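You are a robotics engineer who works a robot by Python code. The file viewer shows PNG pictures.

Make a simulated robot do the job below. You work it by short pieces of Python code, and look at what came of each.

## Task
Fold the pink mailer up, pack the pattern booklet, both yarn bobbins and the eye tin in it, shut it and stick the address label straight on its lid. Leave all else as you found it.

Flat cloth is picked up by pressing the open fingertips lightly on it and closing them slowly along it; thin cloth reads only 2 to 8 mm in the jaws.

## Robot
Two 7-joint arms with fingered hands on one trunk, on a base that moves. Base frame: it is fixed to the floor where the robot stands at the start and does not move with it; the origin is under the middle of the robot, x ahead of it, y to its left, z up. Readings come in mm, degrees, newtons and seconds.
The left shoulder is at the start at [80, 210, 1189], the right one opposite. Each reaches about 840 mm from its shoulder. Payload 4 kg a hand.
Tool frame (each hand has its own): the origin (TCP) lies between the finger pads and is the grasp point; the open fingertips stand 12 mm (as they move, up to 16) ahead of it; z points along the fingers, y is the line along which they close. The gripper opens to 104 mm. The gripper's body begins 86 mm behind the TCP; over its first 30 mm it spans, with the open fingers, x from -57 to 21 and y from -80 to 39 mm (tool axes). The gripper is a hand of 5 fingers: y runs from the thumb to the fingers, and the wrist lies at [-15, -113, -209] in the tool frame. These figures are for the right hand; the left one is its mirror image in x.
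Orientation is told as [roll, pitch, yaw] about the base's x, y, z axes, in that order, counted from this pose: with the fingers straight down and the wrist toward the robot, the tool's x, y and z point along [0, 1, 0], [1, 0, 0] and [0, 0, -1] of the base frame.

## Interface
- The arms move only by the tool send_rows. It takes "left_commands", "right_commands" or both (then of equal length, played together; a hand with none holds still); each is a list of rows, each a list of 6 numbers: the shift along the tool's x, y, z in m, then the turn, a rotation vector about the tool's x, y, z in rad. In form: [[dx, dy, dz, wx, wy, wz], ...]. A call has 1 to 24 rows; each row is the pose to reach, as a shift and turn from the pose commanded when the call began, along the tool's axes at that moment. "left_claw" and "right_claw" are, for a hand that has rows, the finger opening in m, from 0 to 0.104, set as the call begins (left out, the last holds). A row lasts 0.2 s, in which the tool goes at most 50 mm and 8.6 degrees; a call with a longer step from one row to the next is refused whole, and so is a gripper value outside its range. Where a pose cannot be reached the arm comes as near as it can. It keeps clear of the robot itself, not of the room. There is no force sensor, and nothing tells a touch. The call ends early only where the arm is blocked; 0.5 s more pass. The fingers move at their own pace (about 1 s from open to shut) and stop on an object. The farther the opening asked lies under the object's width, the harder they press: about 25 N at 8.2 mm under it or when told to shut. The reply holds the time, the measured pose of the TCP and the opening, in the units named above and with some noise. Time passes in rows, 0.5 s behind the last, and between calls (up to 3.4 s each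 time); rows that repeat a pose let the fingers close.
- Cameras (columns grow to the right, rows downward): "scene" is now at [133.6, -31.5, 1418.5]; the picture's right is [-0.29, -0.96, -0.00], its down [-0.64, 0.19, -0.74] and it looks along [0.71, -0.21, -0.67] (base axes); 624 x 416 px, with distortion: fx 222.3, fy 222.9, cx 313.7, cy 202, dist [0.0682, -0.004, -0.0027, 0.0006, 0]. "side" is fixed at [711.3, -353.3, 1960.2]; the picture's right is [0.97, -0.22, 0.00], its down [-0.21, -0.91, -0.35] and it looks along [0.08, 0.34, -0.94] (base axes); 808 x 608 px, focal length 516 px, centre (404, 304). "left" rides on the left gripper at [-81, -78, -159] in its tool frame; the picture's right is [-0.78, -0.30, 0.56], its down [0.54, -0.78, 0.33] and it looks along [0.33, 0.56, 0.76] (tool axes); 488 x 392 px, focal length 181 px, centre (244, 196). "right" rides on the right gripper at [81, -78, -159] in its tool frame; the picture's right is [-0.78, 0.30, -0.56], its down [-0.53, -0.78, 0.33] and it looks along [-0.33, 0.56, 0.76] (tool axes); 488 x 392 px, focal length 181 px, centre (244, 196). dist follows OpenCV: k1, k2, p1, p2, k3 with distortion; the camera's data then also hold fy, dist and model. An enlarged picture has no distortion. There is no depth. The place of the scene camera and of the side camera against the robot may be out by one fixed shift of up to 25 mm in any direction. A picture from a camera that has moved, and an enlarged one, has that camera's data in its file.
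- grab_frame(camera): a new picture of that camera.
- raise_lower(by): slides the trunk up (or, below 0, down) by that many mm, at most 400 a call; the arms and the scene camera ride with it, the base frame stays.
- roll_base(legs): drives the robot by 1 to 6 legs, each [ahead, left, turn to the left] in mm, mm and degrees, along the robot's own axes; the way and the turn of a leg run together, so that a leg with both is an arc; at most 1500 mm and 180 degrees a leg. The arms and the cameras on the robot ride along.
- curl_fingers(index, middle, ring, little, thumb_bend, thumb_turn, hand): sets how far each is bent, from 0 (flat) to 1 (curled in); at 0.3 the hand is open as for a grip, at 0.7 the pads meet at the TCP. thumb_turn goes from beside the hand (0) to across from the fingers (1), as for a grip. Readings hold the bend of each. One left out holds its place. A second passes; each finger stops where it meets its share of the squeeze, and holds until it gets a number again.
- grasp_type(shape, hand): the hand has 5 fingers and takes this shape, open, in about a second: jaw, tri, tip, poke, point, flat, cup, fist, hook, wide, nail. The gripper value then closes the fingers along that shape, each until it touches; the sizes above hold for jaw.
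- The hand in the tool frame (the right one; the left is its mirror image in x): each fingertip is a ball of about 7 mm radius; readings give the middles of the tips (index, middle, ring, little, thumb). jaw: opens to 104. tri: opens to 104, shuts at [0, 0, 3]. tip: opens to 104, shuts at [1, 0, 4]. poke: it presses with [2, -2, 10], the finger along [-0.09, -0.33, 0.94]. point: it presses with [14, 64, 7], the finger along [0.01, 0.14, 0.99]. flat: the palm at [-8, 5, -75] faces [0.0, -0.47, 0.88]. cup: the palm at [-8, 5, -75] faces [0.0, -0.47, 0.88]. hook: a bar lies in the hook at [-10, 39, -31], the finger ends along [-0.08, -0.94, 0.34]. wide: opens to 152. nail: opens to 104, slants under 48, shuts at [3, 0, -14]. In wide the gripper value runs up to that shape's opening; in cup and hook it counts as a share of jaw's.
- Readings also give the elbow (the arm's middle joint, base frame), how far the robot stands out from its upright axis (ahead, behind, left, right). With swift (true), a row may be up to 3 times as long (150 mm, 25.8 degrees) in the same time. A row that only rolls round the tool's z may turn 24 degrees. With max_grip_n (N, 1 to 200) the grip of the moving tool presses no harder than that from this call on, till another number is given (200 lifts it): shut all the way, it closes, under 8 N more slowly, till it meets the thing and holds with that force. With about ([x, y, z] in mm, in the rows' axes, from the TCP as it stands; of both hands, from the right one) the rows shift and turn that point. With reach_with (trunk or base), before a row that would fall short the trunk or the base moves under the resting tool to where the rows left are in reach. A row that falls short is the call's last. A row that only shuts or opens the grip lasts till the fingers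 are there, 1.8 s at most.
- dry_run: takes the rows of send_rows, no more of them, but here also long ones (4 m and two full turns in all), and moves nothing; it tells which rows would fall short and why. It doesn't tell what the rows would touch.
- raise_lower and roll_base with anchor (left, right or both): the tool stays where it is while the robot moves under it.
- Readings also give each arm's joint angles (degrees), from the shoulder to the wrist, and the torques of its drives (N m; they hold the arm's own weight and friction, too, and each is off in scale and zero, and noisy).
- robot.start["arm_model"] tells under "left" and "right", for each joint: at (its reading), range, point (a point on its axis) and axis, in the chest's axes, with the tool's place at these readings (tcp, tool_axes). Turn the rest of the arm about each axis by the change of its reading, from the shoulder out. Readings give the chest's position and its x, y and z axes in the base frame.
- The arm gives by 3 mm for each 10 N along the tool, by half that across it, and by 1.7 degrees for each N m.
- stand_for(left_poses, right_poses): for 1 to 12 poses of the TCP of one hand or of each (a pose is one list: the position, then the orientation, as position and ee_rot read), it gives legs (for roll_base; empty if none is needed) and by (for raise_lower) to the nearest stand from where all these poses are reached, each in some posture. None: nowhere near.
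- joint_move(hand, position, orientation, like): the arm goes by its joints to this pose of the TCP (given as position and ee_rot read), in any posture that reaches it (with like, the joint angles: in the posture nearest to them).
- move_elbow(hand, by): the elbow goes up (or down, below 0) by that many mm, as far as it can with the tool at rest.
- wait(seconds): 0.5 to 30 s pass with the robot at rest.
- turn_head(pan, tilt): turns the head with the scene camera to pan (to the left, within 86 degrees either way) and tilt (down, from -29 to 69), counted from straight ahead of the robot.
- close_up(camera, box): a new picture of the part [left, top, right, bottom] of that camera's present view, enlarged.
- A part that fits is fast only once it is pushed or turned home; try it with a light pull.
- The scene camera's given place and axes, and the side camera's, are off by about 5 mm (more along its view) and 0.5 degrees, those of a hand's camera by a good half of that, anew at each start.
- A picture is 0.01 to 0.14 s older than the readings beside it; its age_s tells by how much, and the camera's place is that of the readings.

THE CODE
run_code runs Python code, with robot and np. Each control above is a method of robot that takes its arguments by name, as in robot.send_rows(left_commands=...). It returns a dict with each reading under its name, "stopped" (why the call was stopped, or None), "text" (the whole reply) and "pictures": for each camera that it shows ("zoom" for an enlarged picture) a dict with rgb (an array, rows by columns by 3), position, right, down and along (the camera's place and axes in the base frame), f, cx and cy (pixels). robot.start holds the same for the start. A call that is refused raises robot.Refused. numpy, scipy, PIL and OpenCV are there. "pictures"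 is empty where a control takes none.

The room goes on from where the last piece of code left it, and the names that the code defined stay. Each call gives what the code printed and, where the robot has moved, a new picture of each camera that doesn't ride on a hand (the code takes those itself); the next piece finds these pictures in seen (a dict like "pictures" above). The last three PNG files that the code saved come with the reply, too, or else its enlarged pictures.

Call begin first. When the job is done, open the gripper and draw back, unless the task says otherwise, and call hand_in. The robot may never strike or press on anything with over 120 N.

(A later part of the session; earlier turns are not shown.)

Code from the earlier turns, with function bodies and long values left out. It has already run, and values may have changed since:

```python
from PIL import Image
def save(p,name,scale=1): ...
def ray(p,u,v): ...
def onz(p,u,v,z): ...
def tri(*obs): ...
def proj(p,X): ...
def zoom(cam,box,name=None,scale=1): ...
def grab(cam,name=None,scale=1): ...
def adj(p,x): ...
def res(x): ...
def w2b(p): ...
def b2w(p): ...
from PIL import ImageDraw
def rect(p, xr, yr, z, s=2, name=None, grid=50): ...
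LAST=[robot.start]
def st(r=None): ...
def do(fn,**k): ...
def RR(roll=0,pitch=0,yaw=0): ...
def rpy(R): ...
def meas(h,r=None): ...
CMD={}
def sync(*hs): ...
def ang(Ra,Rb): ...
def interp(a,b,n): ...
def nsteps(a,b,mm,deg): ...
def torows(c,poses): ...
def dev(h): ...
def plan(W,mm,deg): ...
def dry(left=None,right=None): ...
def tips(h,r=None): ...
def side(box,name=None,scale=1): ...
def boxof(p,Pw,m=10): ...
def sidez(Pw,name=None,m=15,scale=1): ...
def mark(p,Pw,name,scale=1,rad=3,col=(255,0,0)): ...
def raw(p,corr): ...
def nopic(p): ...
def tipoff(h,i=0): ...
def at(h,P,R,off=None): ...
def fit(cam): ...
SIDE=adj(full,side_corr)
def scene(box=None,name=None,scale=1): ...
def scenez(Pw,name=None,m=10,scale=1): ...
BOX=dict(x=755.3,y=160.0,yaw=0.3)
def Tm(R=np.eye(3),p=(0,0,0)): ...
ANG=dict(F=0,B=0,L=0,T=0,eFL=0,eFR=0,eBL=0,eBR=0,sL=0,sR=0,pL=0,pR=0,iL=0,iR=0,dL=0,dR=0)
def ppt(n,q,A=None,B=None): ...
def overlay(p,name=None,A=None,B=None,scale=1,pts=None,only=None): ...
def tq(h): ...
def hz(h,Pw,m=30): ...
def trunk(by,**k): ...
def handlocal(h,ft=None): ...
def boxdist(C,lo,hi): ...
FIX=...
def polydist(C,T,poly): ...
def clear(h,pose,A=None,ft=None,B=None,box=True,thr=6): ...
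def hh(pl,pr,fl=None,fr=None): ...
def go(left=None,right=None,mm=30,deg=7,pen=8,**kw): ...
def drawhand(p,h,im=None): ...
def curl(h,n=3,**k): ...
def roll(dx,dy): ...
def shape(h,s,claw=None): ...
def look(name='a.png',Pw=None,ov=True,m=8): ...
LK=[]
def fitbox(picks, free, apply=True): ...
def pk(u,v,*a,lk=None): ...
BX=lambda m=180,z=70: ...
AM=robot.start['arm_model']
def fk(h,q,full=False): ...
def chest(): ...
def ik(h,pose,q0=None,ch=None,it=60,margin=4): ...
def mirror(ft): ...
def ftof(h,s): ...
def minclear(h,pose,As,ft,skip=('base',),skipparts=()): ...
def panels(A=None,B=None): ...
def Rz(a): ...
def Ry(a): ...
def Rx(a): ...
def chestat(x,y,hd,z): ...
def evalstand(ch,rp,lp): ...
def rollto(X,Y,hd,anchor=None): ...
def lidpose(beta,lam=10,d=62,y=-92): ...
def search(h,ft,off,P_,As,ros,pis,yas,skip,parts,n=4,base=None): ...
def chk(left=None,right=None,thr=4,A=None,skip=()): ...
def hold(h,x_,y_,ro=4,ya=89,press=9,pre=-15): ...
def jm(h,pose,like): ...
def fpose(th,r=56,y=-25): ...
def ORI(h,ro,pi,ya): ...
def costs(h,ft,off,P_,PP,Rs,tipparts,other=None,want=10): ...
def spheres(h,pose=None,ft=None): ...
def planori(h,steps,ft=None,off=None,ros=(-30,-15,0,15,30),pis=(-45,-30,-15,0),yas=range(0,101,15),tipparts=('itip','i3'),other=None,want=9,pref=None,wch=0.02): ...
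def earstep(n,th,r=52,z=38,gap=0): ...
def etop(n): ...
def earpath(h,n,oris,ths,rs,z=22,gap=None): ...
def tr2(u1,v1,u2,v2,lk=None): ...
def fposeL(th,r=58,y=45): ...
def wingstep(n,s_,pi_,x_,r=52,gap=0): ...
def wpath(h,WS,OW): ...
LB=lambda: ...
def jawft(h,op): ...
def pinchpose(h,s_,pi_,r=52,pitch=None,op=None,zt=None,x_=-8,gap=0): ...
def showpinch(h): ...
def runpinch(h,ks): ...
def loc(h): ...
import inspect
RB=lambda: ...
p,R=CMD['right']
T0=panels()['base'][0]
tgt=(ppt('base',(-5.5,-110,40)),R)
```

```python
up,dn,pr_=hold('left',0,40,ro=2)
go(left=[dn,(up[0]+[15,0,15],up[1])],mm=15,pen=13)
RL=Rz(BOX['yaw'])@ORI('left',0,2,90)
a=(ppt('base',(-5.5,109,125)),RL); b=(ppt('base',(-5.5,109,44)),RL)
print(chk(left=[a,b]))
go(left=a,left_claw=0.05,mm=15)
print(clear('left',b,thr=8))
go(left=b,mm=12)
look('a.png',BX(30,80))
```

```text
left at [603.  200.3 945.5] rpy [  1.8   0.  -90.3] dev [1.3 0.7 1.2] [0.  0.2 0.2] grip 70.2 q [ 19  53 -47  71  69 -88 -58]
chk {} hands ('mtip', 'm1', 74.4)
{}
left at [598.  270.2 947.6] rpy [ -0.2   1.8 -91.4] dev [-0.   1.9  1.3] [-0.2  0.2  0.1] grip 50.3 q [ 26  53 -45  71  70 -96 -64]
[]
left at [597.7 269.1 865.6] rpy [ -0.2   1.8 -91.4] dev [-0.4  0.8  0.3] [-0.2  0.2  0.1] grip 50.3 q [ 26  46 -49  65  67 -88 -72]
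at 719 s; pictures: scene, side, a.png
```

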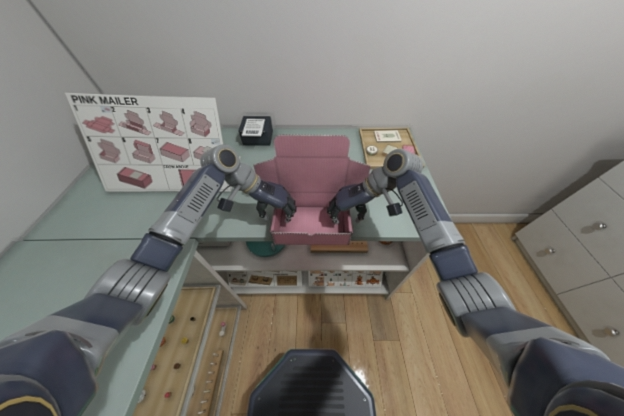

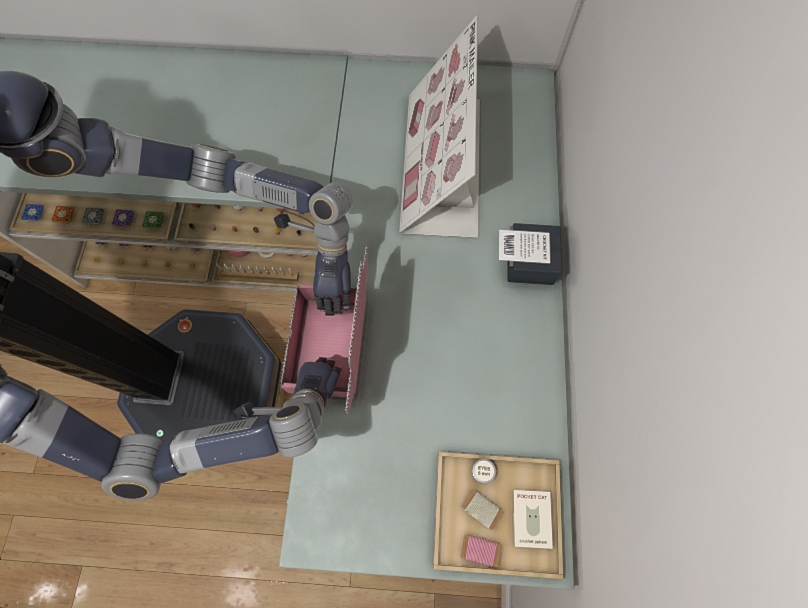

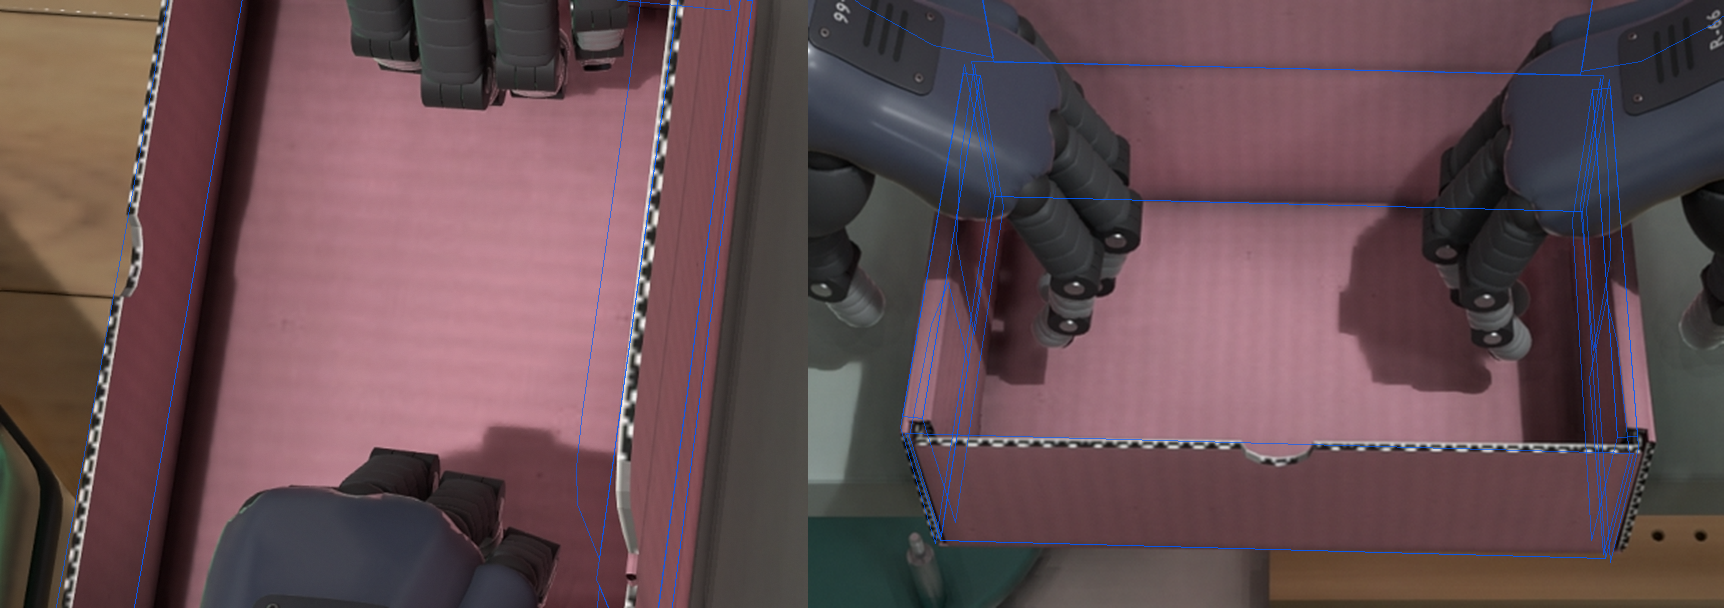

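```python
r=go(left=[CMD['left']]*6,right=[CMD['right']]*6,left_claw=0.0,right_claw=0.0,max_grip_n=10)
r=go(left=[CMD['left']]*3,right=[CMD['right']]*3)
c0=np.array([BOX['x'],BOX['y'],821.3])
def mv(ps,d,dy): return (c0+d+Rz(dy)@(ps[0]-c0),Rz(dy)@ps[1])
L0,R0_=CMD['left'],CMD['right']
seq=[(np.array([0,0,4.]),0),(np.array([58,0,4.]),0.8),(np.array([58,0,0.]),0.8)]
go(left=[mv(L0,*s) for s in seq],right=[mv(R0_,*s) for s in seq],mm=6)
r=go(left=[CMD['left']]*5,right=[CMD['right']]*5,left_claw=0.045,right_claw=0.045)
BOX['x']+=59;BOX['yaw']=0
pl,Rl=CMD['left'];pr,Rr=CMD['right']
go(left=[(pl+[-5,0,40],Rl),(pl+[-15,10,85],Rl),(pl+[-70,110,120],Rl)],right=[(pr+[-5,0,40],Rr),(pr+[-15,-10,85],Rr),(pr+[-70,-110,120],Rr)],mm=20)
look('a.png')
```

```text
left at [597.4 268.9 866. ] rpy [ -0.2   1.7 -91.7] dev [-0.7  0.6  0.7] [-0.3  0.2 -0.2] grip 5.7 q [ 26  46 -49  65  67 -88 -72]
right at [593.8  52.1 862.2] rpy [-0.   1.9 88.7] dev [1.4 2.7 0.9] [ 0.2 -0.   0.2] grip 3.6 q [ 22  42 -39  67  59 -90 -72]
left at [597.3 269.  866.1] rpy [ -0.2   1.8 -91.8] dev [-0.8  0.7  0.8] [-0.2  0.2 -0.3] grip 4.8 q [ 26  46 -49  65  67 -88 -72]
right at [593.8  52.1 862.2] rpy [-0.   1.9 88.7] dev [1.4 2.7 0.9] [ 0.2 -0.   0.2] grip 3.4 q [ 22  42 -39  67  59 -90 -72]
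left at [655.3 269.  865.8] rpy [ -0.1   1.6 -90.9] dev [0.7 0.8 0.5] [-0.4  0.1 -0.2] grip 6.2 q [ 17  56 -45  46  70 -84 -79]
right at [653.5  51.1 861.9] rpy [-0.2  1.8 89.6] dev [1.6 1.9 0.6] [ 0.3 -0.2  0.3] grip 4.2 q [ 14  53 -36  47  62 -86 -80]
left at [654.  269.2 864.9] rpy [ -0.2   1.7 -90.6] dev [-0.6  0.9 -0.4] [-0.3  0.2  0.1] grip 45.3 q [ 18  56 -45  46  70 -84 -79]
right at [652.7  50.  862.4] rpy [-0.2  1.9 89.3] dev [0.8 0.8 1.1] [ 0.2 -0.2 -0. ] grip 44.7 q [ 15  53 -36  47  62 -86 -79]
left at [584.4 378.9 986.2] rpy [  0.    1.7 -90.6] dev [-0.1  0.7  0.9] [-0.3  0.   0.1] grip 45.3 q [  40   57  -45   73   77 -105  -70]
right at [581.4 -61.2 982.7] rpy [-0.2  1.9 89.3] dev [-0.5 -0.4  1.4] [ 0.2 -0.2 -0. ] grip 44.7 q [  37   54  -39   74   71 -108  -70]
at 732 s; pictures: scene, side, a.png
```

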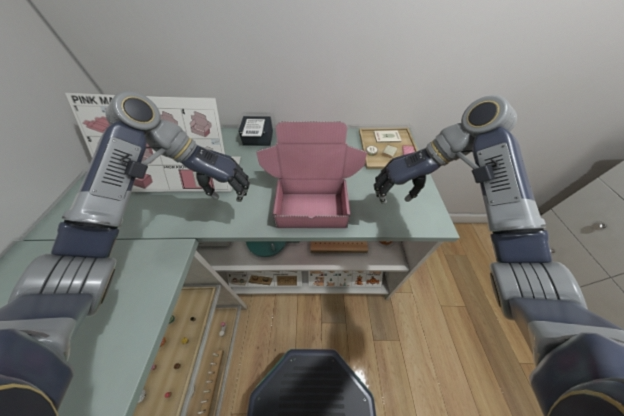

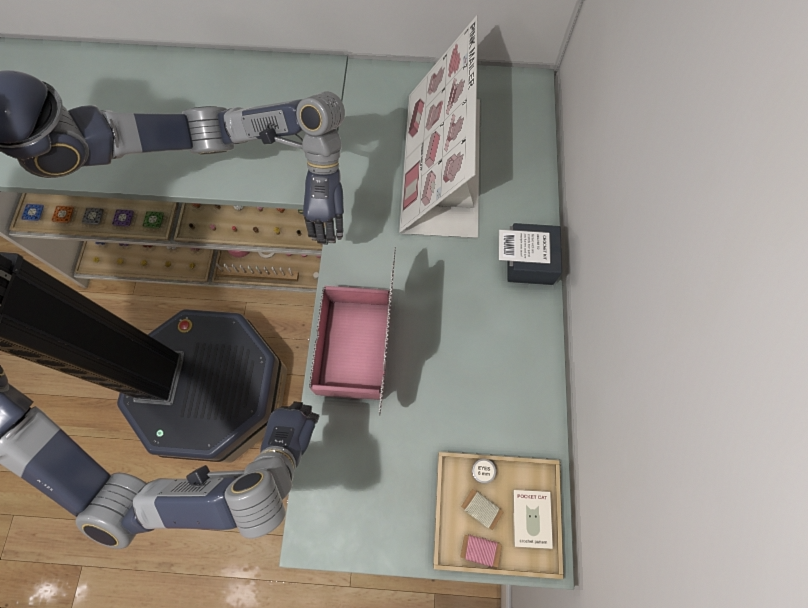

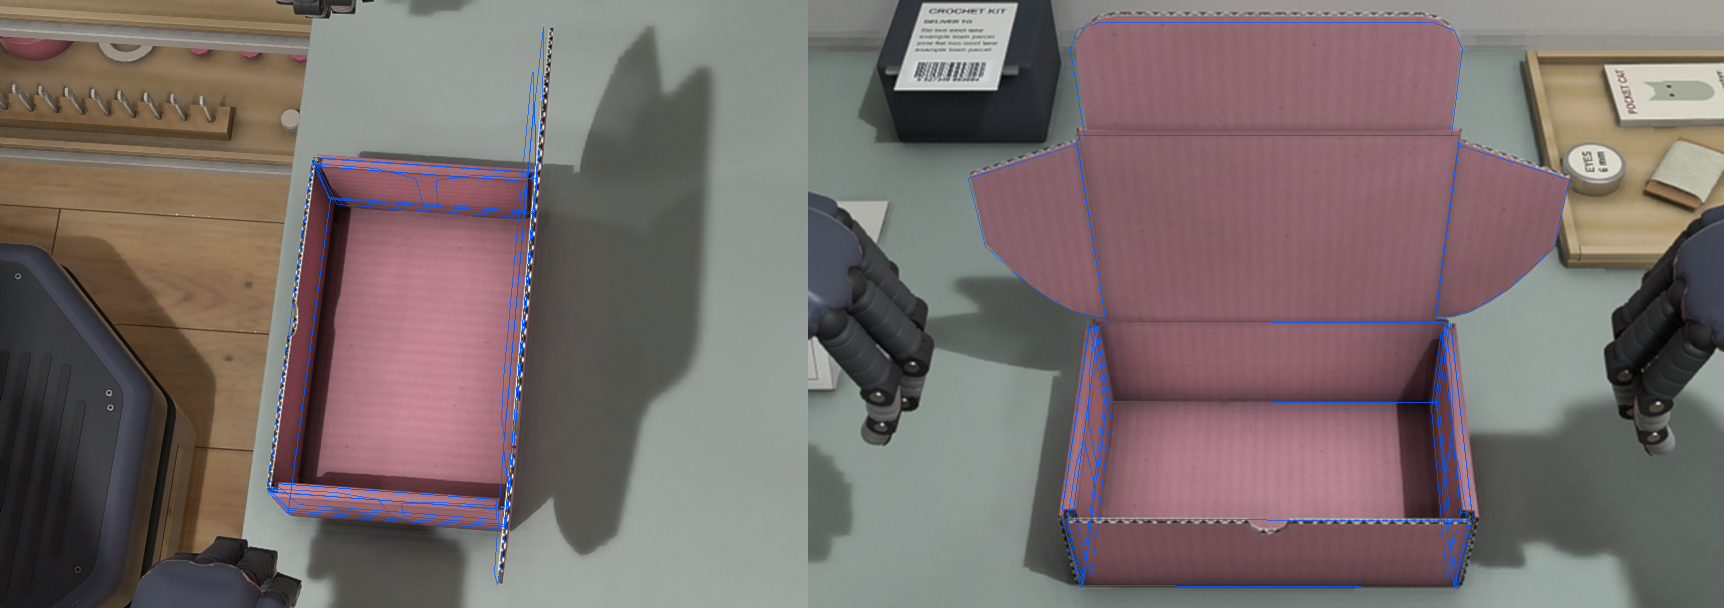

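```python
TP=np.array([[900,-50,830],[1110,-50,830],[1110,-280,830],[900,-280,830]],float)
a,b=look('a.png',TP,ov=False)
```

```text
at 732 s; pictures: a.png
```

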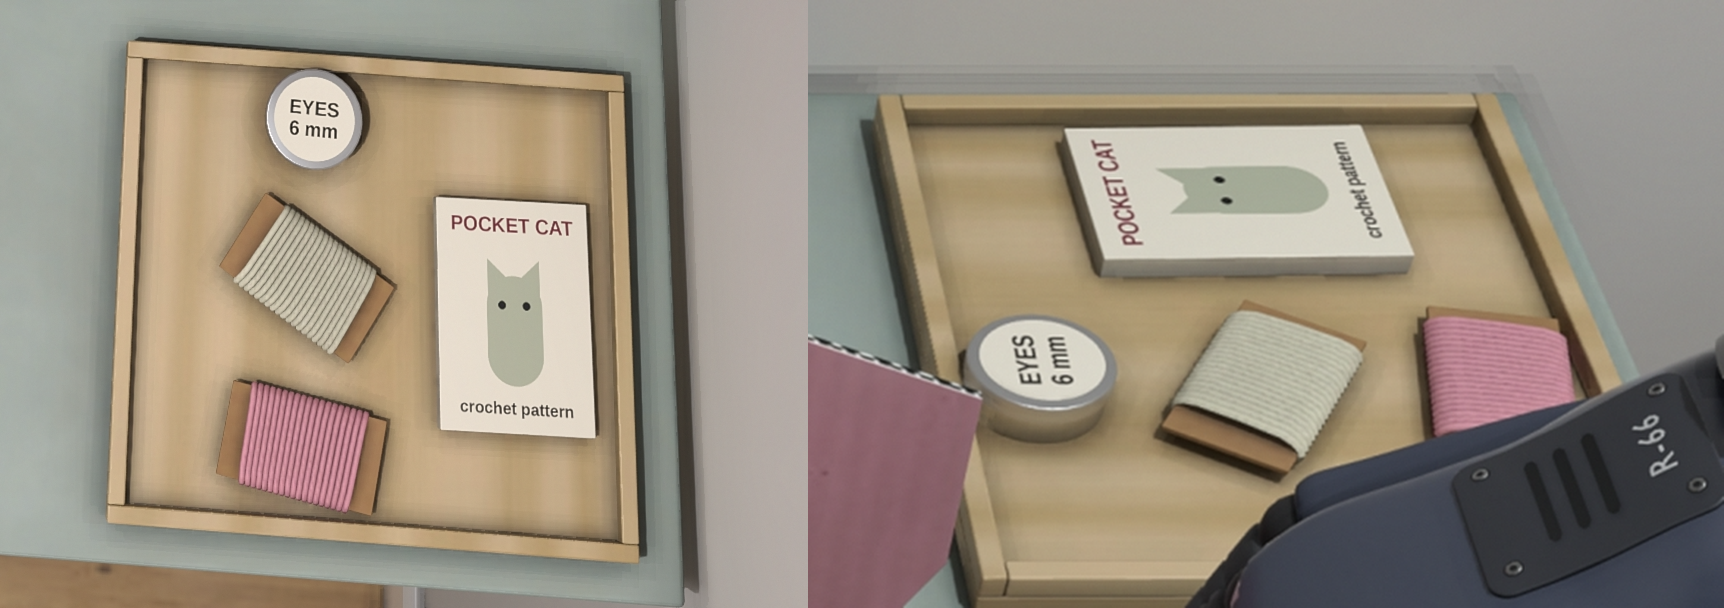

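```python
for n,q in dict(bkFL=(436,197,1102,261),bkBL=(587,205,1064,129),bkBR=(595,437,1362,126),bkFR=(440,429,1413,255),tin=(314,118,1041,360),
  b1FL=(270,192,1160,424),b1FR=(220,265,1287,472),b1BL=(396,286,1245,301),b1BR=(346,362,1366,344),b2BL=(390,420,1428,307),b2BR=(375,513,1557,319),
  y1FL=(288,205,1173,399),y1FR=(236,279,1300,445),y2BL=(368,412,1428,319),
  trFL=(128,41,984,594),trBL=(624,76,880,96),trBR=(638,562,1491,93)).items(): print(n,*tr2(*q))
for n,uv,z in (('b2FL',(233,379),834),('b2FR',(216,472),834),('rimRin',(130,505),842),('rimRin2',(622,542),842),('rimLin',(145,59),842),('rimLin2',(608,92),842)): print(n,b2w(onz(a,*uv,z)))
print(b2w(onz(b,*(np.array([1106-808,276])/LK[2]),826)),b2w(onz(b,*(np.array([1408-808,272])/LK[2]),826)))
```

```text
bkFL [1018.  -118.4  835.4] [0.4, 0.4]
bkBL [1092.3 -116.9  836. ] [0.1, 0.1]
bkBR [1093.4 -221.3  836.7] [0.1, 0.1]
bkFR [1019.8 -222.7  836.6] [0.5, 0.5]
tin [955.6 -86.3 843.8] [0.0, 0.0]
b1FL [ 935.8 -122.7  834.4] [0.3, 0.3]
b1FR [ 912.2 -158.1  834.9] [0.2, 0.2]
b1BL [ 998.3 -161.7  834.5] [0.5, 0.5]
b1BR [ 974.6 -196.9  835.3] [0.2, 0.2]
b2BL [ 995.9 -221.7  834.1] [0.6, 0.6]
b2BR [ 989.  -262.3  834.6] [0.6, 0.6]
y1FL [ 944.5 -127.9  837.2] [0.1, 0.1]
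y1FR [ 920.  -163.3  839. ] [0.4, 0.4]
y2BL [ 984.9 -218.4  837.6] [0.2, 0.2]
trFL [861.9 -56.2 830.3] [1.1, 1.1]
trBL [1112.3  -54.5  836. ] [0.2, 0.2]
trBR [1112.6 -272.3  836.9] [1.0, 1.0]
b2FL [ 920.47 -208.67  834.  ]
b2FR [ 913.74 -249.76  834.  ]
rimRin [ 873.03 -265.91  842.  ]
rimRin2 [1103.46 -264.73  842.  ]
rimLin [870.53 -64.15 842.  ]
rimLin2 [1102.41  -63.01  842.  ]
[1022.6  -122.11  826.  ] [1025.04 -224.87  826.  ]
at 732 s; pictures: none, as the robot has not moved
```

```python
def sc(u,v): return np.array([u-808,v])/LK[2]
t=b2w(onz(b,*sc(1200,107.5),836)); print('inner top',t)
for z in (824,826,828,830): print(z,b2w(onz(b,*sc(1200,122),z)),b2w(onz(b,*sc(1250,274),z)),b2w(onz(b,*sc(1048,443),z)))
r=LAST[0]; print({k:v for k,v in r.items() if k not in('pictures','text') and not k.startswith(('left_','right_'))})
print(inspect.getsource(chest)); print(AM['right']['range'])
print(r['text'])
```

```text
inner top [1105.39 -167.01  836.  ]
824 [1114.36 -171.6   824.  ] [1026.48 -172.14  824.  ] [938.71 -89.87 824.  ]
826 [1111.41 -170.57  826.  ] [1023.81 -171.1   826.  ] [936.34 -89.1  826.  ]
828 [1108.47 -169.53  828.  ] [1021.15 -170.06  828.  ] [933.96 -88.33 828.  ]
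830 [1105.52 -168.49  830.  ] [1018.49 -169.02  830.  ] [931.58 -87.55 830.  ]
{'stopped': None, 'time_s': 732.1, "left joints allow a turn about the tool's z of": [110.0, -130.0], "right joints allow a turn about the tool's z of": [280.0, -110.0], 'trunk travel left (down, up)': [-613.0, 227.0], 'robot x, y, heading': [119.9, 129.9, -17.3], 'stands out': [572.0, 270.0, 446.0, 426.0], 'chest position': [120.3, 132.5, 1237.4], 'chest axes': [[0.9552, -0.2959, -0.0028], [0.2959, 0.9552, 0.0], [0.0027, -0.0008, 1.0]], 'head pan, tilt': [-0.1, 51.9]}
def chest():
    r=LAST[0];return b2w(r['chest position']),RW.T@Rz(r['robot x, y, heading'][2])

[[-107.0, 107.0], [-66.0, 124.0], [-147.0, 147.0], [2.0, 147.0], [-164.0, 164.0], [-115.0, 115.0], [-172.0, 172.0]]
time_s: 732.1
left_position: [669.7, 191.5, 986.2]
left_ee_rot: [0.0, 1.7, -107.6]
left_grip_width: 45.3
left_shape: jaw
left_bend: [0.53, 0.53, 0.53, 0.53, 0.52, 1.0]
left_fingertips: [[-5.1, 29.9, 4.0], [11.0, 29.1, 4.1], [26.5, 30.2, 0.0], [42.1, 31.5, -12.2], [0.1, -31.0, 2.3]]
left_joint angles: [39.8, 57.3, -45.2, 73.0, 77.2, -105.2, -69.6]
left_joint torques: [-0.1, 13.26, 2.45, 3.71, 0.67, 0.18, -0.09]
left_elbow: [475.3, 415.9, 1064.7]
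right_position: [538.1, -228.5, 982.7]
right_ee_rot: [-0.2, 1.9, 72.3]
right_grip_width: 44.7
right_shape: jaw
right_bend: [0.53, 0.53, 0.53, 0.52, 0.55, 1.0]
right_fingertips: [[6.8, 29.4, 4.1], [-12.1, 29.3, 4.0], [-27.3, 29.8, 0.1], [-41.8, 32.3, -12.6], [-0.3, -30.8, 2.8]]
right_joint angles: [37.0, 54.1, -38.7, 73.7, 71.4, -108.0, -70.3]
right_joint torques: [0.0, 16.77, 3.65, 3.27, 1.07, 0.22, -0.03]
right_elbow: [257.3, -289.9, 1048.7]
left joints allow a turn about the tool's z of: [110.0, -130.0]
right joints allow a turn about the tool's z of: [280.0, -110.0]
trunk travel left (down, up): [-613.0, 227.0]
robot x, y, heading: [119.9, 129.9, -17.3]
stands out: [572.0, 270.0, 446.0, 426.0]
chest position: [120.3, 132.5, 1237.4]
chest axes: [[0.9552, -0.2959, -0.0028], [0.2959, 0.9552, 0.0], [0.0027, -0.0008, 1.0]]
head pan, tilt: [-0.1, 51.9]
at 732 s; pictures: none, as the robot has not moved
```

```python
FIX['tray']=((860,-277,819),(1116,-52,830))
FIX['rimL']=((860,-63,819),(1116,-53,837));FIX['rimR']=((860,-275,819),(1116,-265,837));FIX['rimB']=((1104,-275,819),(1115,-53,837));FIX['rimF']=((860,-275,819),(872,-53,837))
G=dict(book=(np.array([1056,-169.8,841.]),ORI('right',-10,1,90.8)),b1=(np.array([955,-160,841.]),ORI('right',-3,1.5,58)),b2=(np.array([955,-232,841.]),ORI('right',-3,1,-9.6)),tin=(np.array([955.6,-86,841.]),ORI('right',-3,1.5,0)),
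 pb=(ppt('base',(5,0,12)),ORI('right',-10,1,90)),p1=(ppt('base',(0,-30,20)),ORI('right',-3,1,90)),p2=(ppt('base',(0,30,20)),ORI('right',-3,1,0)))
for X,Y,hd,cz in ((235,-174,40,1110),(235,-130,45,1110),(235,-130,45,1160),(245,-120,50,1140)):
    ch=(np.array([X,Y,cz]),Rz(hd)); print(X,Y,hd,cz)
    for n,ps in G.items():
        q,e,a_,el=ik('right',ps,[10,40,-30,60,55,-85,-70],ch,it=150); print('  ',n,round(e),round(a_),np.round(q).astype(int),np.round(el))
```

```text
235 -174 40 1110
   book 21 4 [ 39  82  12   9  24 -80 -98] [ 723. -275. 1049.]
   b1 0 0 [ 44  50 -14  67  35 -89 -43] [ 646. -304.  903.]
   b2 0 0 [ 38  41 -10  82  -8 -90  18] [ 613. -280.  873.]
   tin 0 0 [ 23  48 -14  71  -8 -88  26] [ 632. -229.  896.]
   pb 0 0 [  5  40 -32  88  26 -85 -19] [ 583. -189.  871.]
   p1 0 0 [  9  39 -30  92  33 -90 -20] [ 584. -202.  866.]
   p2 0 0 [ -24   53  -22   64  -20 -109   70] [535. -82. 915.]
235 -130 45 1110
   book 41 6 [  50   84   13    6   24  -81 -105] [ 733. -247. 1063.]
   b1 0 0 [ 54  48  -9  70  35 -94 -50] [ 645. -259.  896.]
   b2 0 0 [ 48  39  -6  86  -6 -90   9] [ 611. -235.  865.]
   tin 0 0 [ 35  43 -12  80  -7 -90  18] [ 626. -192.  878.]
   pb 0 0 [ 16  31 -31 102  25 -91 -23] [ 566. -163.  845.]
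   p1 0 0 [ 20  31 -28 104  32 -97 -24] [ 566. -173.  843.]
   p2 0 0 [ -28   41   -3   82  -36 -111   57] [493. -48. 872.]
235 -130 45 1160
   book 95 14 [  51   83   13    6   24  -74 -109] [ 732. -251. 1107.]
   b1 0 0 [ 54  43  -9  67  35 -88 -54] [ 627. -256.  930.]
   b2 0 0 [ 48  34  -6  83  -6 -82  10] [ 587. -233.  900.]
   tin 0 0 [ 34  38 -11  77  -8 -82  19] [ 604. -195.  912.]
   pb 0 0 [ 17  24 -31  99  22 -83 -28] [ 538. -180.  881.]
   p1 0 0 [ 21  23 -28 102  29 -89 -29] [ 536. -189.  878.]
   p2 0 0 [ -15   38  -22   79  -23 -108   69] [529. -80. 912.]
245 -120 50 1140
   book 0 0 [  59   76   -9   11   46  -84 -105] [ 737. -243. 1049.]
   b1 0 0 [ 61  43  -6  73  34 -94 -56] [ 640. -233.  906.]
   b2 0 0 [ 56  33  -3  89  -5 -86   5] [ 601. -210.  878.]
   tin 0 0 [ 41  36  -9  85  -7 -87  15] [ 613. -174.  886.]
   pb 0 0 [ 22  21 -30 107  21 -89 -28] [ 541. -161.  855.]
   p1 0 0 [ 26  20 -26 110  29 -95 -29] [ 539. -168.  853.]
   p2 0 0 [ -23   33   -5   89  -35 -111   59] [501. -55. 879.]
at 732 s; pictures: none, as the robot has not moved
```

```python
s0=scene((230,230,460,416),'s.png')
S=scene()
for n,uv,z in (('foot R',(388,295),0),('foot mid',(300,294),0),('foot L',(246,309),0),('cab',(515,238),0),('cab2',(623,385),0)): print(n,b2w(onz(S,*uv,z)))
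for z in (150,200,250,300): print(z,b2w(onz(S,287,350,z)),b2w(onz(S,335,350,z)),b2w(onz(S,374,400,z)),b2w(onz(SIDE,281,370,z)))
```

```text
foot R [ 621.79 -299.11    0.  ]
foot mid [620.8  239.69  -0.  ]
foot L [537.92 554.32   0.  ]
cab [ 1026.89 -1243.88     0.  ]
cab2 [  265.97 -1278.24     0.  ]
150 [327.24 279.9  150.  ] [328.74  51.27 150.  ] [ 163.08 -102.55  150.  ] [333.64 233.93 150.  ]
200 [322.63 274.75 200.  ] [324.07  54.99 200.  ] [164.84 -92.86 200.  ] [346.34 223.59 200.  ]
250 [318.03 269.6  250.  ] [319.4   58.72 250.  ] [166.6  -83.17 250.  ] [359.05 213.24 250.  ]
300 [313.42 264.45 300.  ] [314.74  62.44 300.  ] [168.37 -73.47 300.  ] [371.75 202.9  300.  ]
at 732 s; pictures: s.png
```

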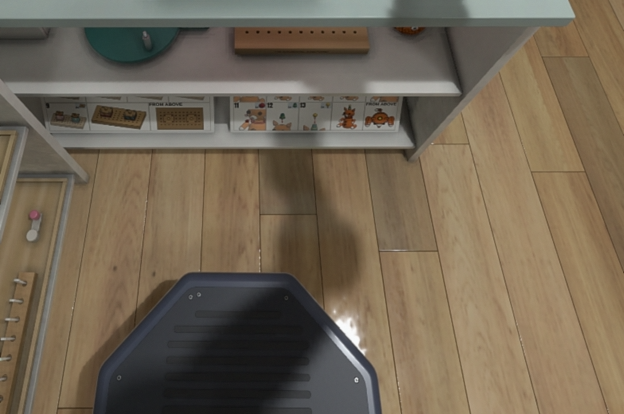

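```python
for X,Y,hd,cz in ((285,-175,38,1150),(285,-175,38,1190),(285,-175,38,1237)):
    ch=(np.array([X,Y,cz]),Rz(hd)); print(X,Y,hd,cz)
    for n,ps in G.items():
        q,e,a_,el=ik('right',ps,[10,40,-30,60,55,-85,-70],ch,it=150); print('  ',n,round(e),round(a_),np.round(q).astype(int),np.round(el))
# park poses
Lp=(np.array([430,400,1090.]),ORI('left',0,-25,45)); Rp=(np.array([470,-60,1075.]),ORI('right',0,-15,30))
print(ik('left',Lp),ik('right',Rp)); print(chk(left=Lp,right=Rp))
```

```text
285 -175 38 1150
   book 0 0 [ 41  66 -15  30  49 -83 -90] [ 740. -309. 1009.]
   b1 0 0 [ 43  39 -16  79  34 -88 -42] [ 647. -312.  905.]
   b2 0 0 [ 35  30 -12  91 -10 -89  20] [ 609. -290.  882.]
   tin 0 0 [ 20  38 -16  80 -11 -88  30] [ 638. -244.  903.]
   pb 0 0 [ -1  33 -35  90  20 -80 -15] [ 601. -206.  891.]
   p1 0 0 [  4  31 -33  95  27 -85 -16] [ 598. -222.  886.]
   p2 0 0 [ -31   49  -23   62  -20 -107   77] [558. -94. 941.]
285 -175 38 1190
   book 0 0 [ 40  64 -15  24  49 -78 -95] [ 736. -306. 1043.]
   b1 0 0 [ 43  35 -16  76  33 -82 -45] [ 631. -311.  935.]
   b2 0 0 [ 35  26 -12  88 -11 -82  22] [ 590. -291.  913.]
   tin 0 0 [ 19  34 -15  77 -12 -81  31] [ 622. -248.  932.]
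   pb 0 0 [  0  29 -35  87  18 -73 -17] [ 586. -219.  921.]
   p1 0 0 [  4  27 -34  92  25 -79 -19] [ 581. -235.  915.]
   p2 0 0 [ -32   46  -23   59  -20 -102   80] [ 553. -104.  969.]
285 -175 38 1237
   book 0 0 [  38   65  -13   14   50  -71 -102] [ 738. -299. 1093.]
   b1 0 0 [ 43  32 -16  71  33 -76 -49] [ 617. -310.  973.]
   b2 0 0 [ 35  22 -12  83 -12 -74  23] [ 572. -291.  953.]
   tin 0 0 [ 19  31 -15  72 -14 -74  33] [ 608. -251.  971.]
   pb 0 0 [ -1  25 -35  82  16 -65 -19] [ 571. -230.  959.]
   p1 0 0 [  4  22 -34  87  23 -71 -23] [ 564. -246.  954.]
   p2 0 0 [-32  43 -22  54 -21 -96  84] [ 547. -113. 1007.]
(array([  71.92,   27.01,  -25.36,  127.48,   84.96, -106.49,  -29.77]), np.float64(0.1204789938844814), np.float64(0.0402790563580408), array([185.1 , 489.03, 961.94])) (array([  54.55,   29.88,  -27.02,  131.01,   57.34, -105.68,  -13.37]), np.float64(0.18962848272098765), np.float64(0.04726052407628461), array([ 223.02, -162.54,  969.15]))
chk {} hands ('m1', 'm1', 346.5)
{}
at 732 s; pictures: none, as the robot has not moved
```

```python
Lp=(np.array([470,420,1080.]),ORI('left',0,-30,40)); Rp=(np.array([490,-150,1050.]),ORI('right',0,-25,25))
go(left=Lp,right=Rp,mm=30)
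rollto(90,-175,0)
rollto(285,-175,38)
trunk(-35)
st()
do('turn_head',pan=-25,tilt=42)
```

```text
left at [ 469.7  421.  1080.9] rpy [ -0.2 -30.1 -39.9] dev [-0.3  1.   0.9] [-0.2  0.  -0. ] grip 45.3 q [ 70  24 -24 122  80 -99 -36]
right at [ 491.1 -150.8 1051.6] rpy [ -0.1 -25.1  25. ] dev [ 1.1 -0.8  1.6] [-0.  -0.1 -0. ] grip 44.7 q [ 70  21 -24 121  65 -95 -35]
base [  82.81 -168.24    0.  ] -0.1999999999999993 None [array([ 5.4, -4.2,  2.2]), array([ 6.3, -5.1,  1.1])]
base [ 284.22 -175.47    0.  ] 38.6 None [array([ 6.7, -3.6,  2.5]), array([ 7.3, -3.7,  0.8])]
chest [224.6, -252.8, 1203.4] None [array([ 7.9, -2.8,  2. ]), array([ 7.4, -3.2,  2.2])]
left W [ 434.5  271.6 1047. ] rot [-0.1, -30.1, -18.3] grip 45.3 q [70.5, 23.7, -24.4, 121.8, 80.4, -99.5, -36.5]
right W [ 807.5 -159.8 1017.2] rot [0.0, -25.0, 46.8] grip 44.7 q [70.4, 21.3, -24.3, 120.7, 65.4, -95.2, -35.6]
base [220.6, -251.0, 21.6] W [ 284.35 -175.54] chest z 1203.4 stopped None t 740.8
at 742 s; pictures: scene, side
```

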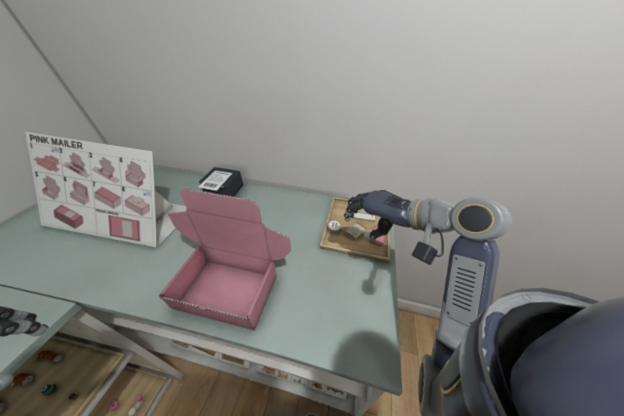

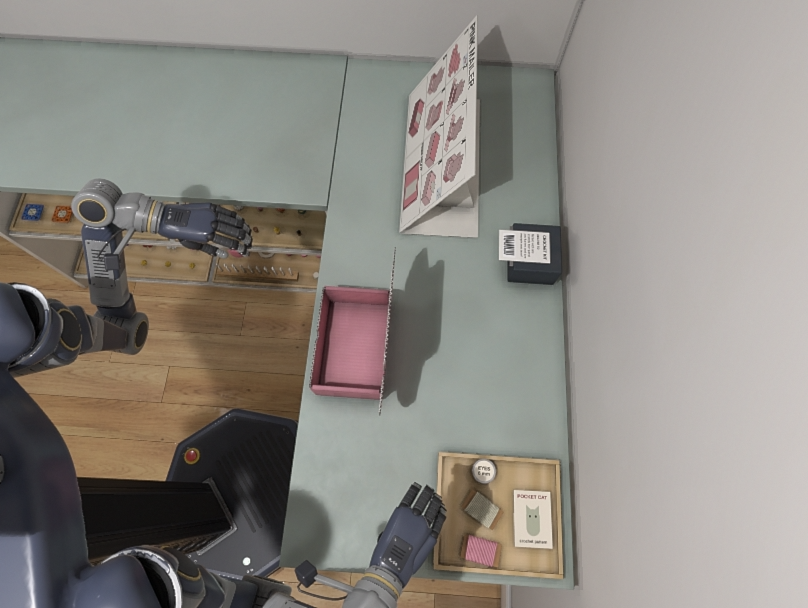

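```python
sync()
shape('right','wide',claw=0.126)
Rb=ORI('right',-8,0,90.8)
hov=(np.array([1050,-169.8,900.]),Rb)
way=[(np.array([930,-170,970.]),ORI('right',-8,-8,70)),hov]
print(chk(right=way)); dry(right=way)
go(right=way,mm=25)
print(tips('right'))
look('a.png',TP,ov=False)
p=hz('right',np.array([[1018,-118,836],[1093,-222,836],[1093,-118,836],[1018,-222,836]],float),20)
```

```text
right [[5.8, 67.0, -2.6], [-11.0, 68.3, -1.7], [-27.1, 71.0, -6.8], [-43.1, 67.1, -26.6], [-0.1, -66.6, -2.9]] [0.27, 0.25, 0.22, 0.16, 0.0, 1.0]
chk {} hands ('itip', 'itip', 516.0)
{}
every row is in reach
right fingertips at the last pose, as now bent (base frame): [[968.0, -405.0, 901.0], [985.0, -407.0, 903.0], [1001.0, -409.0, 910.0], [1012.0, -417.0, 932.0], [937.0, -533.0, 902.0]]
right at [1050.5 -170.6  899.3] rpy [-8.  -0.2 90.9] dev [ 0.5 -0.8 -0.7] [0.2 0.  0.1] grip 127.4 q [ 46  66 -30  33  64 -83 -86]
[[1043.54 -101.93  902.45]
 [1060.05  -99.88  904.08]
 [1075.26  -99.26  910.05]
 [1088.41 -103.03  931.87]
 [1049.77 -239.86  903.96]]
at 749 s; pictures: scene, side, a.png
```

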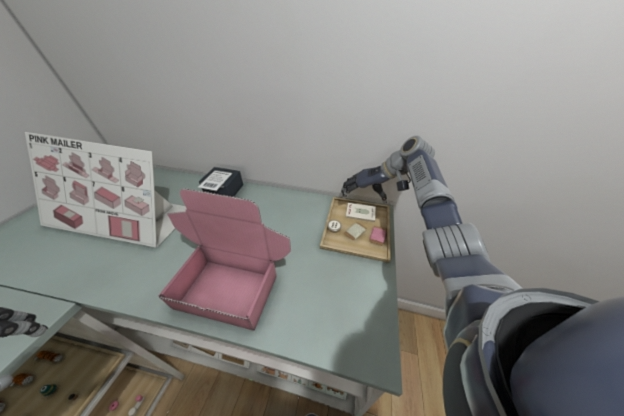

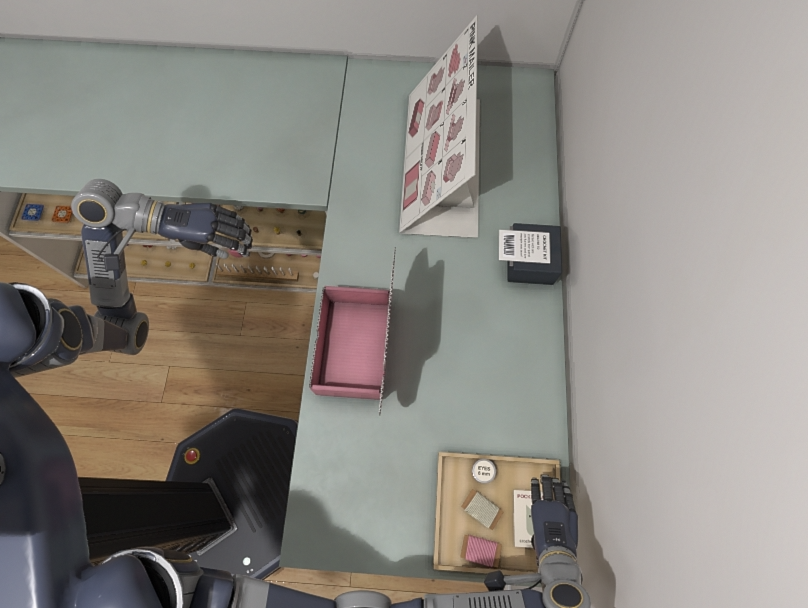

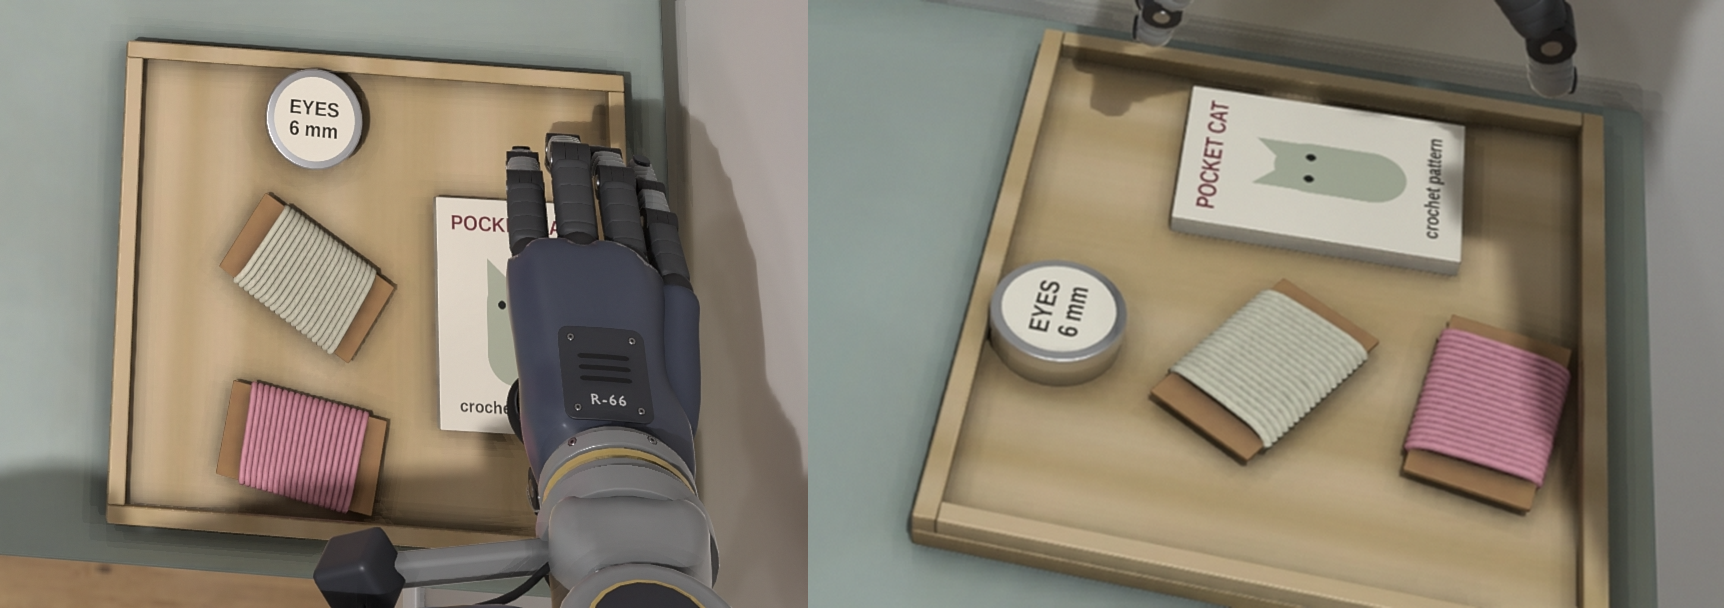

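```python
for n,q in dict(bkFL=(436,197,1173,215),bkFR=(440,429,1458,262),tin=(314,118,1057,312),b1FL=(270,192,1151,392),b1FR=(220,265,1246,459),b1BL=(396,286,1284,279),b1BR=(346,362,1378,342),b2FL=(233,379,1402,471),b2FR=(216,472,1528,507),b2BL=(390,420,1453,316),trFL=(128,41,912,517)).items(): print(n,*tr2(*q))
im=Image.fromarray(p['rgb']).resize((976,784),Image.BICUBIC); d=ImageDraw.Draw(im)
for z in (836,829):
    Q=np.array([[1018,-118.4,z],[1092.3,-116.9,z],[1093.4,-221.3,z],[1019.8,-222.7,z],[1018,-118.4,z]]);uv=(proj(p,w2b(Q))+.5)*2
    d.line([tuple(u) for u in uv],fill=(0,0,255) if z==836 else (255,0,0))
im.save('h.png')
```

```text
bkFL [1017.6 -118.6  836.4] [0.2, 0.2]
bkFR [1019.8 -222.6  835.5] [0.6, 0.6]
tin [956.1 -85.9 840.2] [0.2, 0.2]
b1FL [ 936.5 -122.6  830.2] [0.2, 0.2]
b1FR [ 912.5 -157.9  833.5] [0.0, 0.0]
b1BL [ 998.9 -161.5  832.5] [0.2, 0.2]
b1BR [ 974.7 -196.9  834.5] [0.2, 0.2]
b2FL [ 920.6 -208.8  832.8] [0.0, 0.0]
b2FR [ 913.6 -249.5  835.2] [0.1, 0.1]
b2BL [ 996.7 -221.7  831.3] [0.3, 0.3]
trFL [862.1 -55.3 833.5] [0.1, 0.1]
at 749 s; pictures: h.png
```

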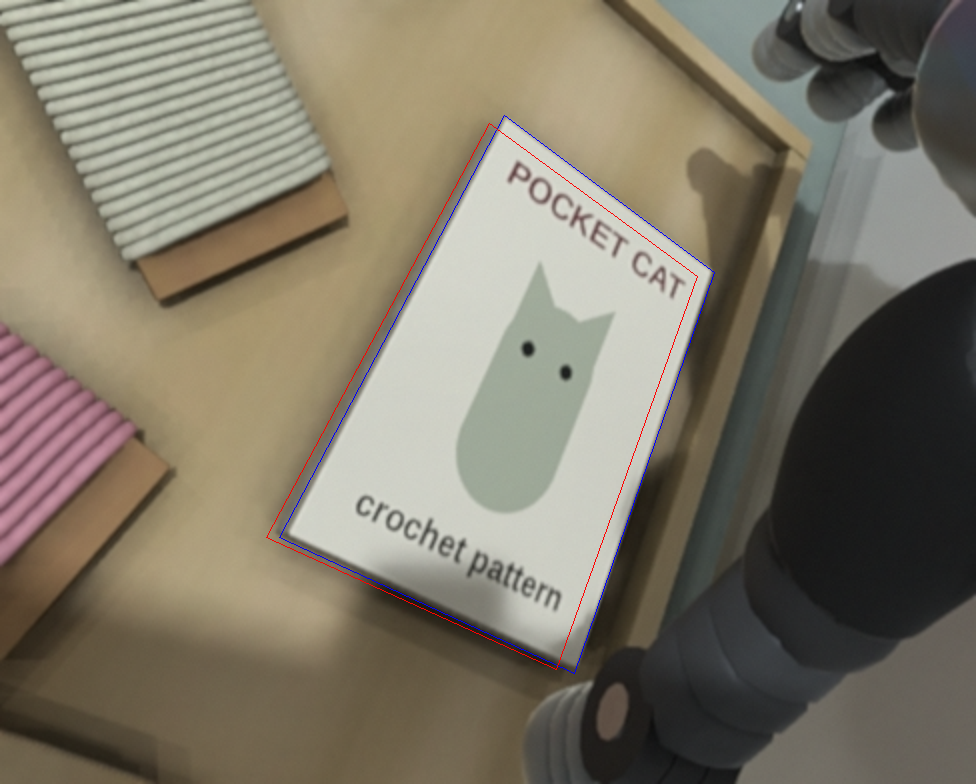

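```python
Rb=ORI('right',-7,0.7,90.8)
go(right=[(np.array([1055,-169.6,862.]),Rb)]*2,right_claw=0.116,mm=12)
print(tips('right')[[0,1,2,4]])
for z in (845,840,837,834,832):
    go(right=(np.array([1055,-169.6,z]),Rb),mm=5,quiet=True,pen=12); d=dev('right')
    print(z,np.round(d[0],1),np.round(d[1],1),np.round(tips('right')[[0,1,4]],1).tolist(),tq('right') if 0 else '')
    if d[0][2]>1.8: break
```

```text
right at [1056.9 -170.4  859.7] rpy [-7.1  0.5 90.8] dev [ 1.9 -0.8 -2.3] [ 0.2 -0.1  0. ] grip 115.4 q [ 44  66 -30  24  63 -79 -91]
[[1050.04 -104.93  858.39]
 [1066.83 -104.88  860.38]
 [1083.28 -105.31  865.86]
 [1058.74 -235.29  862.6 ]]
845 [ 0.8 -0.  -1.8] [ 0.2 -0.1  0. ] [[1049.0, -104.1, 841.9], [1065.7, -104.1, 843.9], [1057.7, -234.5, 846.1]] 
840 [ 0.4 -0.6 -1.2] [ 0.2 -0.1  0. ] [[1048.5, -104.7, 837.5], [1065.3, -104.6, 839.5], [1057.2, -235.0, 841.7]] 
837 [ 1.2 -0.9 -0.3] [ 0.2  0.  -0. ] [[1049.3, -105.0, 835.4], [1065.4, -104.0, 837.7], [1058.0, -235.4, 839.6]] 
834 [ 2.9 -0.4  0.8] [ 0.6 -0.2  0.1] [[1051.0, -104.5, 833.9], [1067.0, -103.5, 836.3], [1059.9, -234.9, 837.2]] 
832 [ 2.8 -0.3  2.7] [ 0.8 -0.4  0. ] [[1050.9, -104.3, 834.0], [1067.8, -104.8, 835.0], [1058.3, -236.1, 836.3]]
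at 754 s; pictures: scene, side
```

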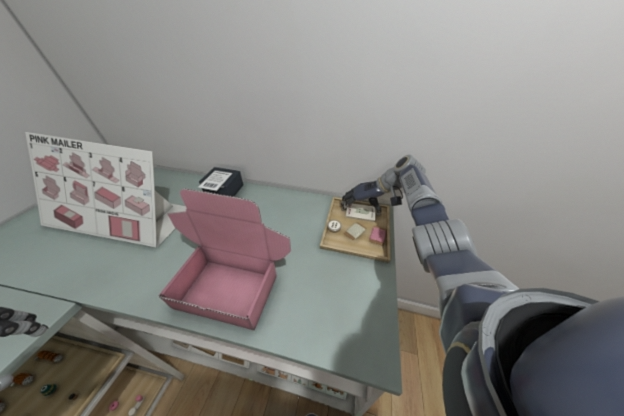

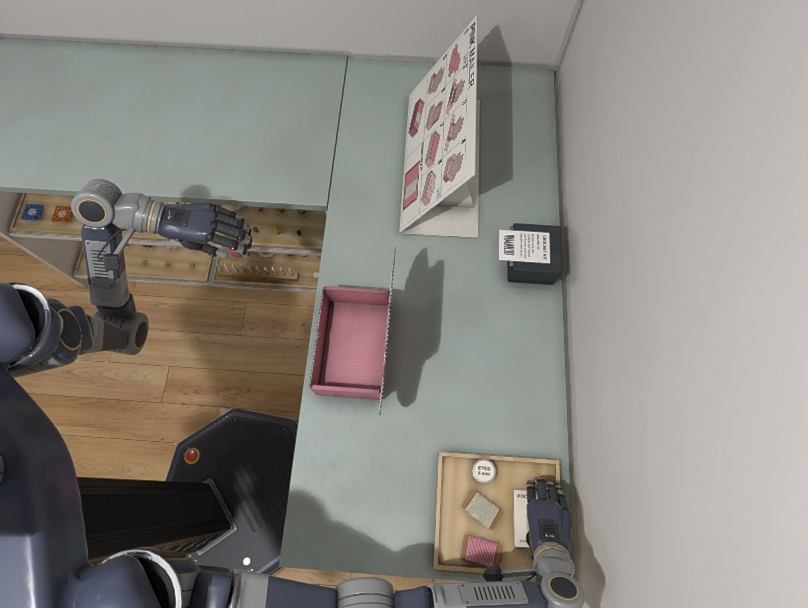

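```python
FIX['tray']=((860,-277,819),(1116,-52,826.8))
Rb=ORI('right',-7,2.2,90.8); g=(np.array([1054,-169.6,835.5]),Rb)
go(right=g,mm=5,pen=12); print(np.round(tips('right')[[0,1,4]],1))
r=go(right=[g]*5,right_claw=0.07,max_grip_n=12,pen=12); print(np.round(tips('right')[[0,1,2,4]],1))
r=go(right=[g]*2,pen=12)
r=go(right=(g[0]+[0,0,25],Rb),mm=5,pen=12); print(np.round(tips('right')[[0,1,2,4]],1))
look('a.png',TP,ov=False)
```

```text
right at [1055.  -168.2  837. ] rpy [-7.4  1.3 90.9] dev [1.  1.4 1.5] [ 0.9 -0.4  0.1] grip 115.1 q [ 42  66 -29  20  63 -76 -94]
[[1048.  -102.7  834.7]
 [1065.9 -102.7  836.2]
 [1055.6 -234.3  840.3]]
right at [1056.  -167.9  839.9] rpy [-7.5  1.6 90.8] dev [2.  1.7 4.4] [ 0.6 -0.5  0. ] grip 99.3 q [ 42  66 -30  21  63 -76 -93]
[[1049.8 -114.3  835.4]
 [1066.6 -113.   836. ]
 [1083.4 -118.9  841.8]
 [1056.9 -228.3  840.7]]
right at [1055.9 -167.9  839.8] rpy [-7.6  1.6 90.8] dev [1.9 1.7 4.3] [ 0.6 -0.6  0. ] grip 99.3 q [ 42  66 -29  21  63 -76 -93]
right at [1055.8 -170.2  859.2] rpy [-7.1  2.  90.8] dev [ 1.8 -0.6 -1.3] [ 0.2 -0.1  0. ] grip 80.7 q [ 43  66 -30  25  62 -79 -90]
[[1049.6 -129.6  852.9]
 [1066.1 -125.8  855.3]
 [1083.2 -126.6  861.4]
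 [1056.5 -216.8  856.3]]
at 759 s; pictures: scene, side, a.png
```

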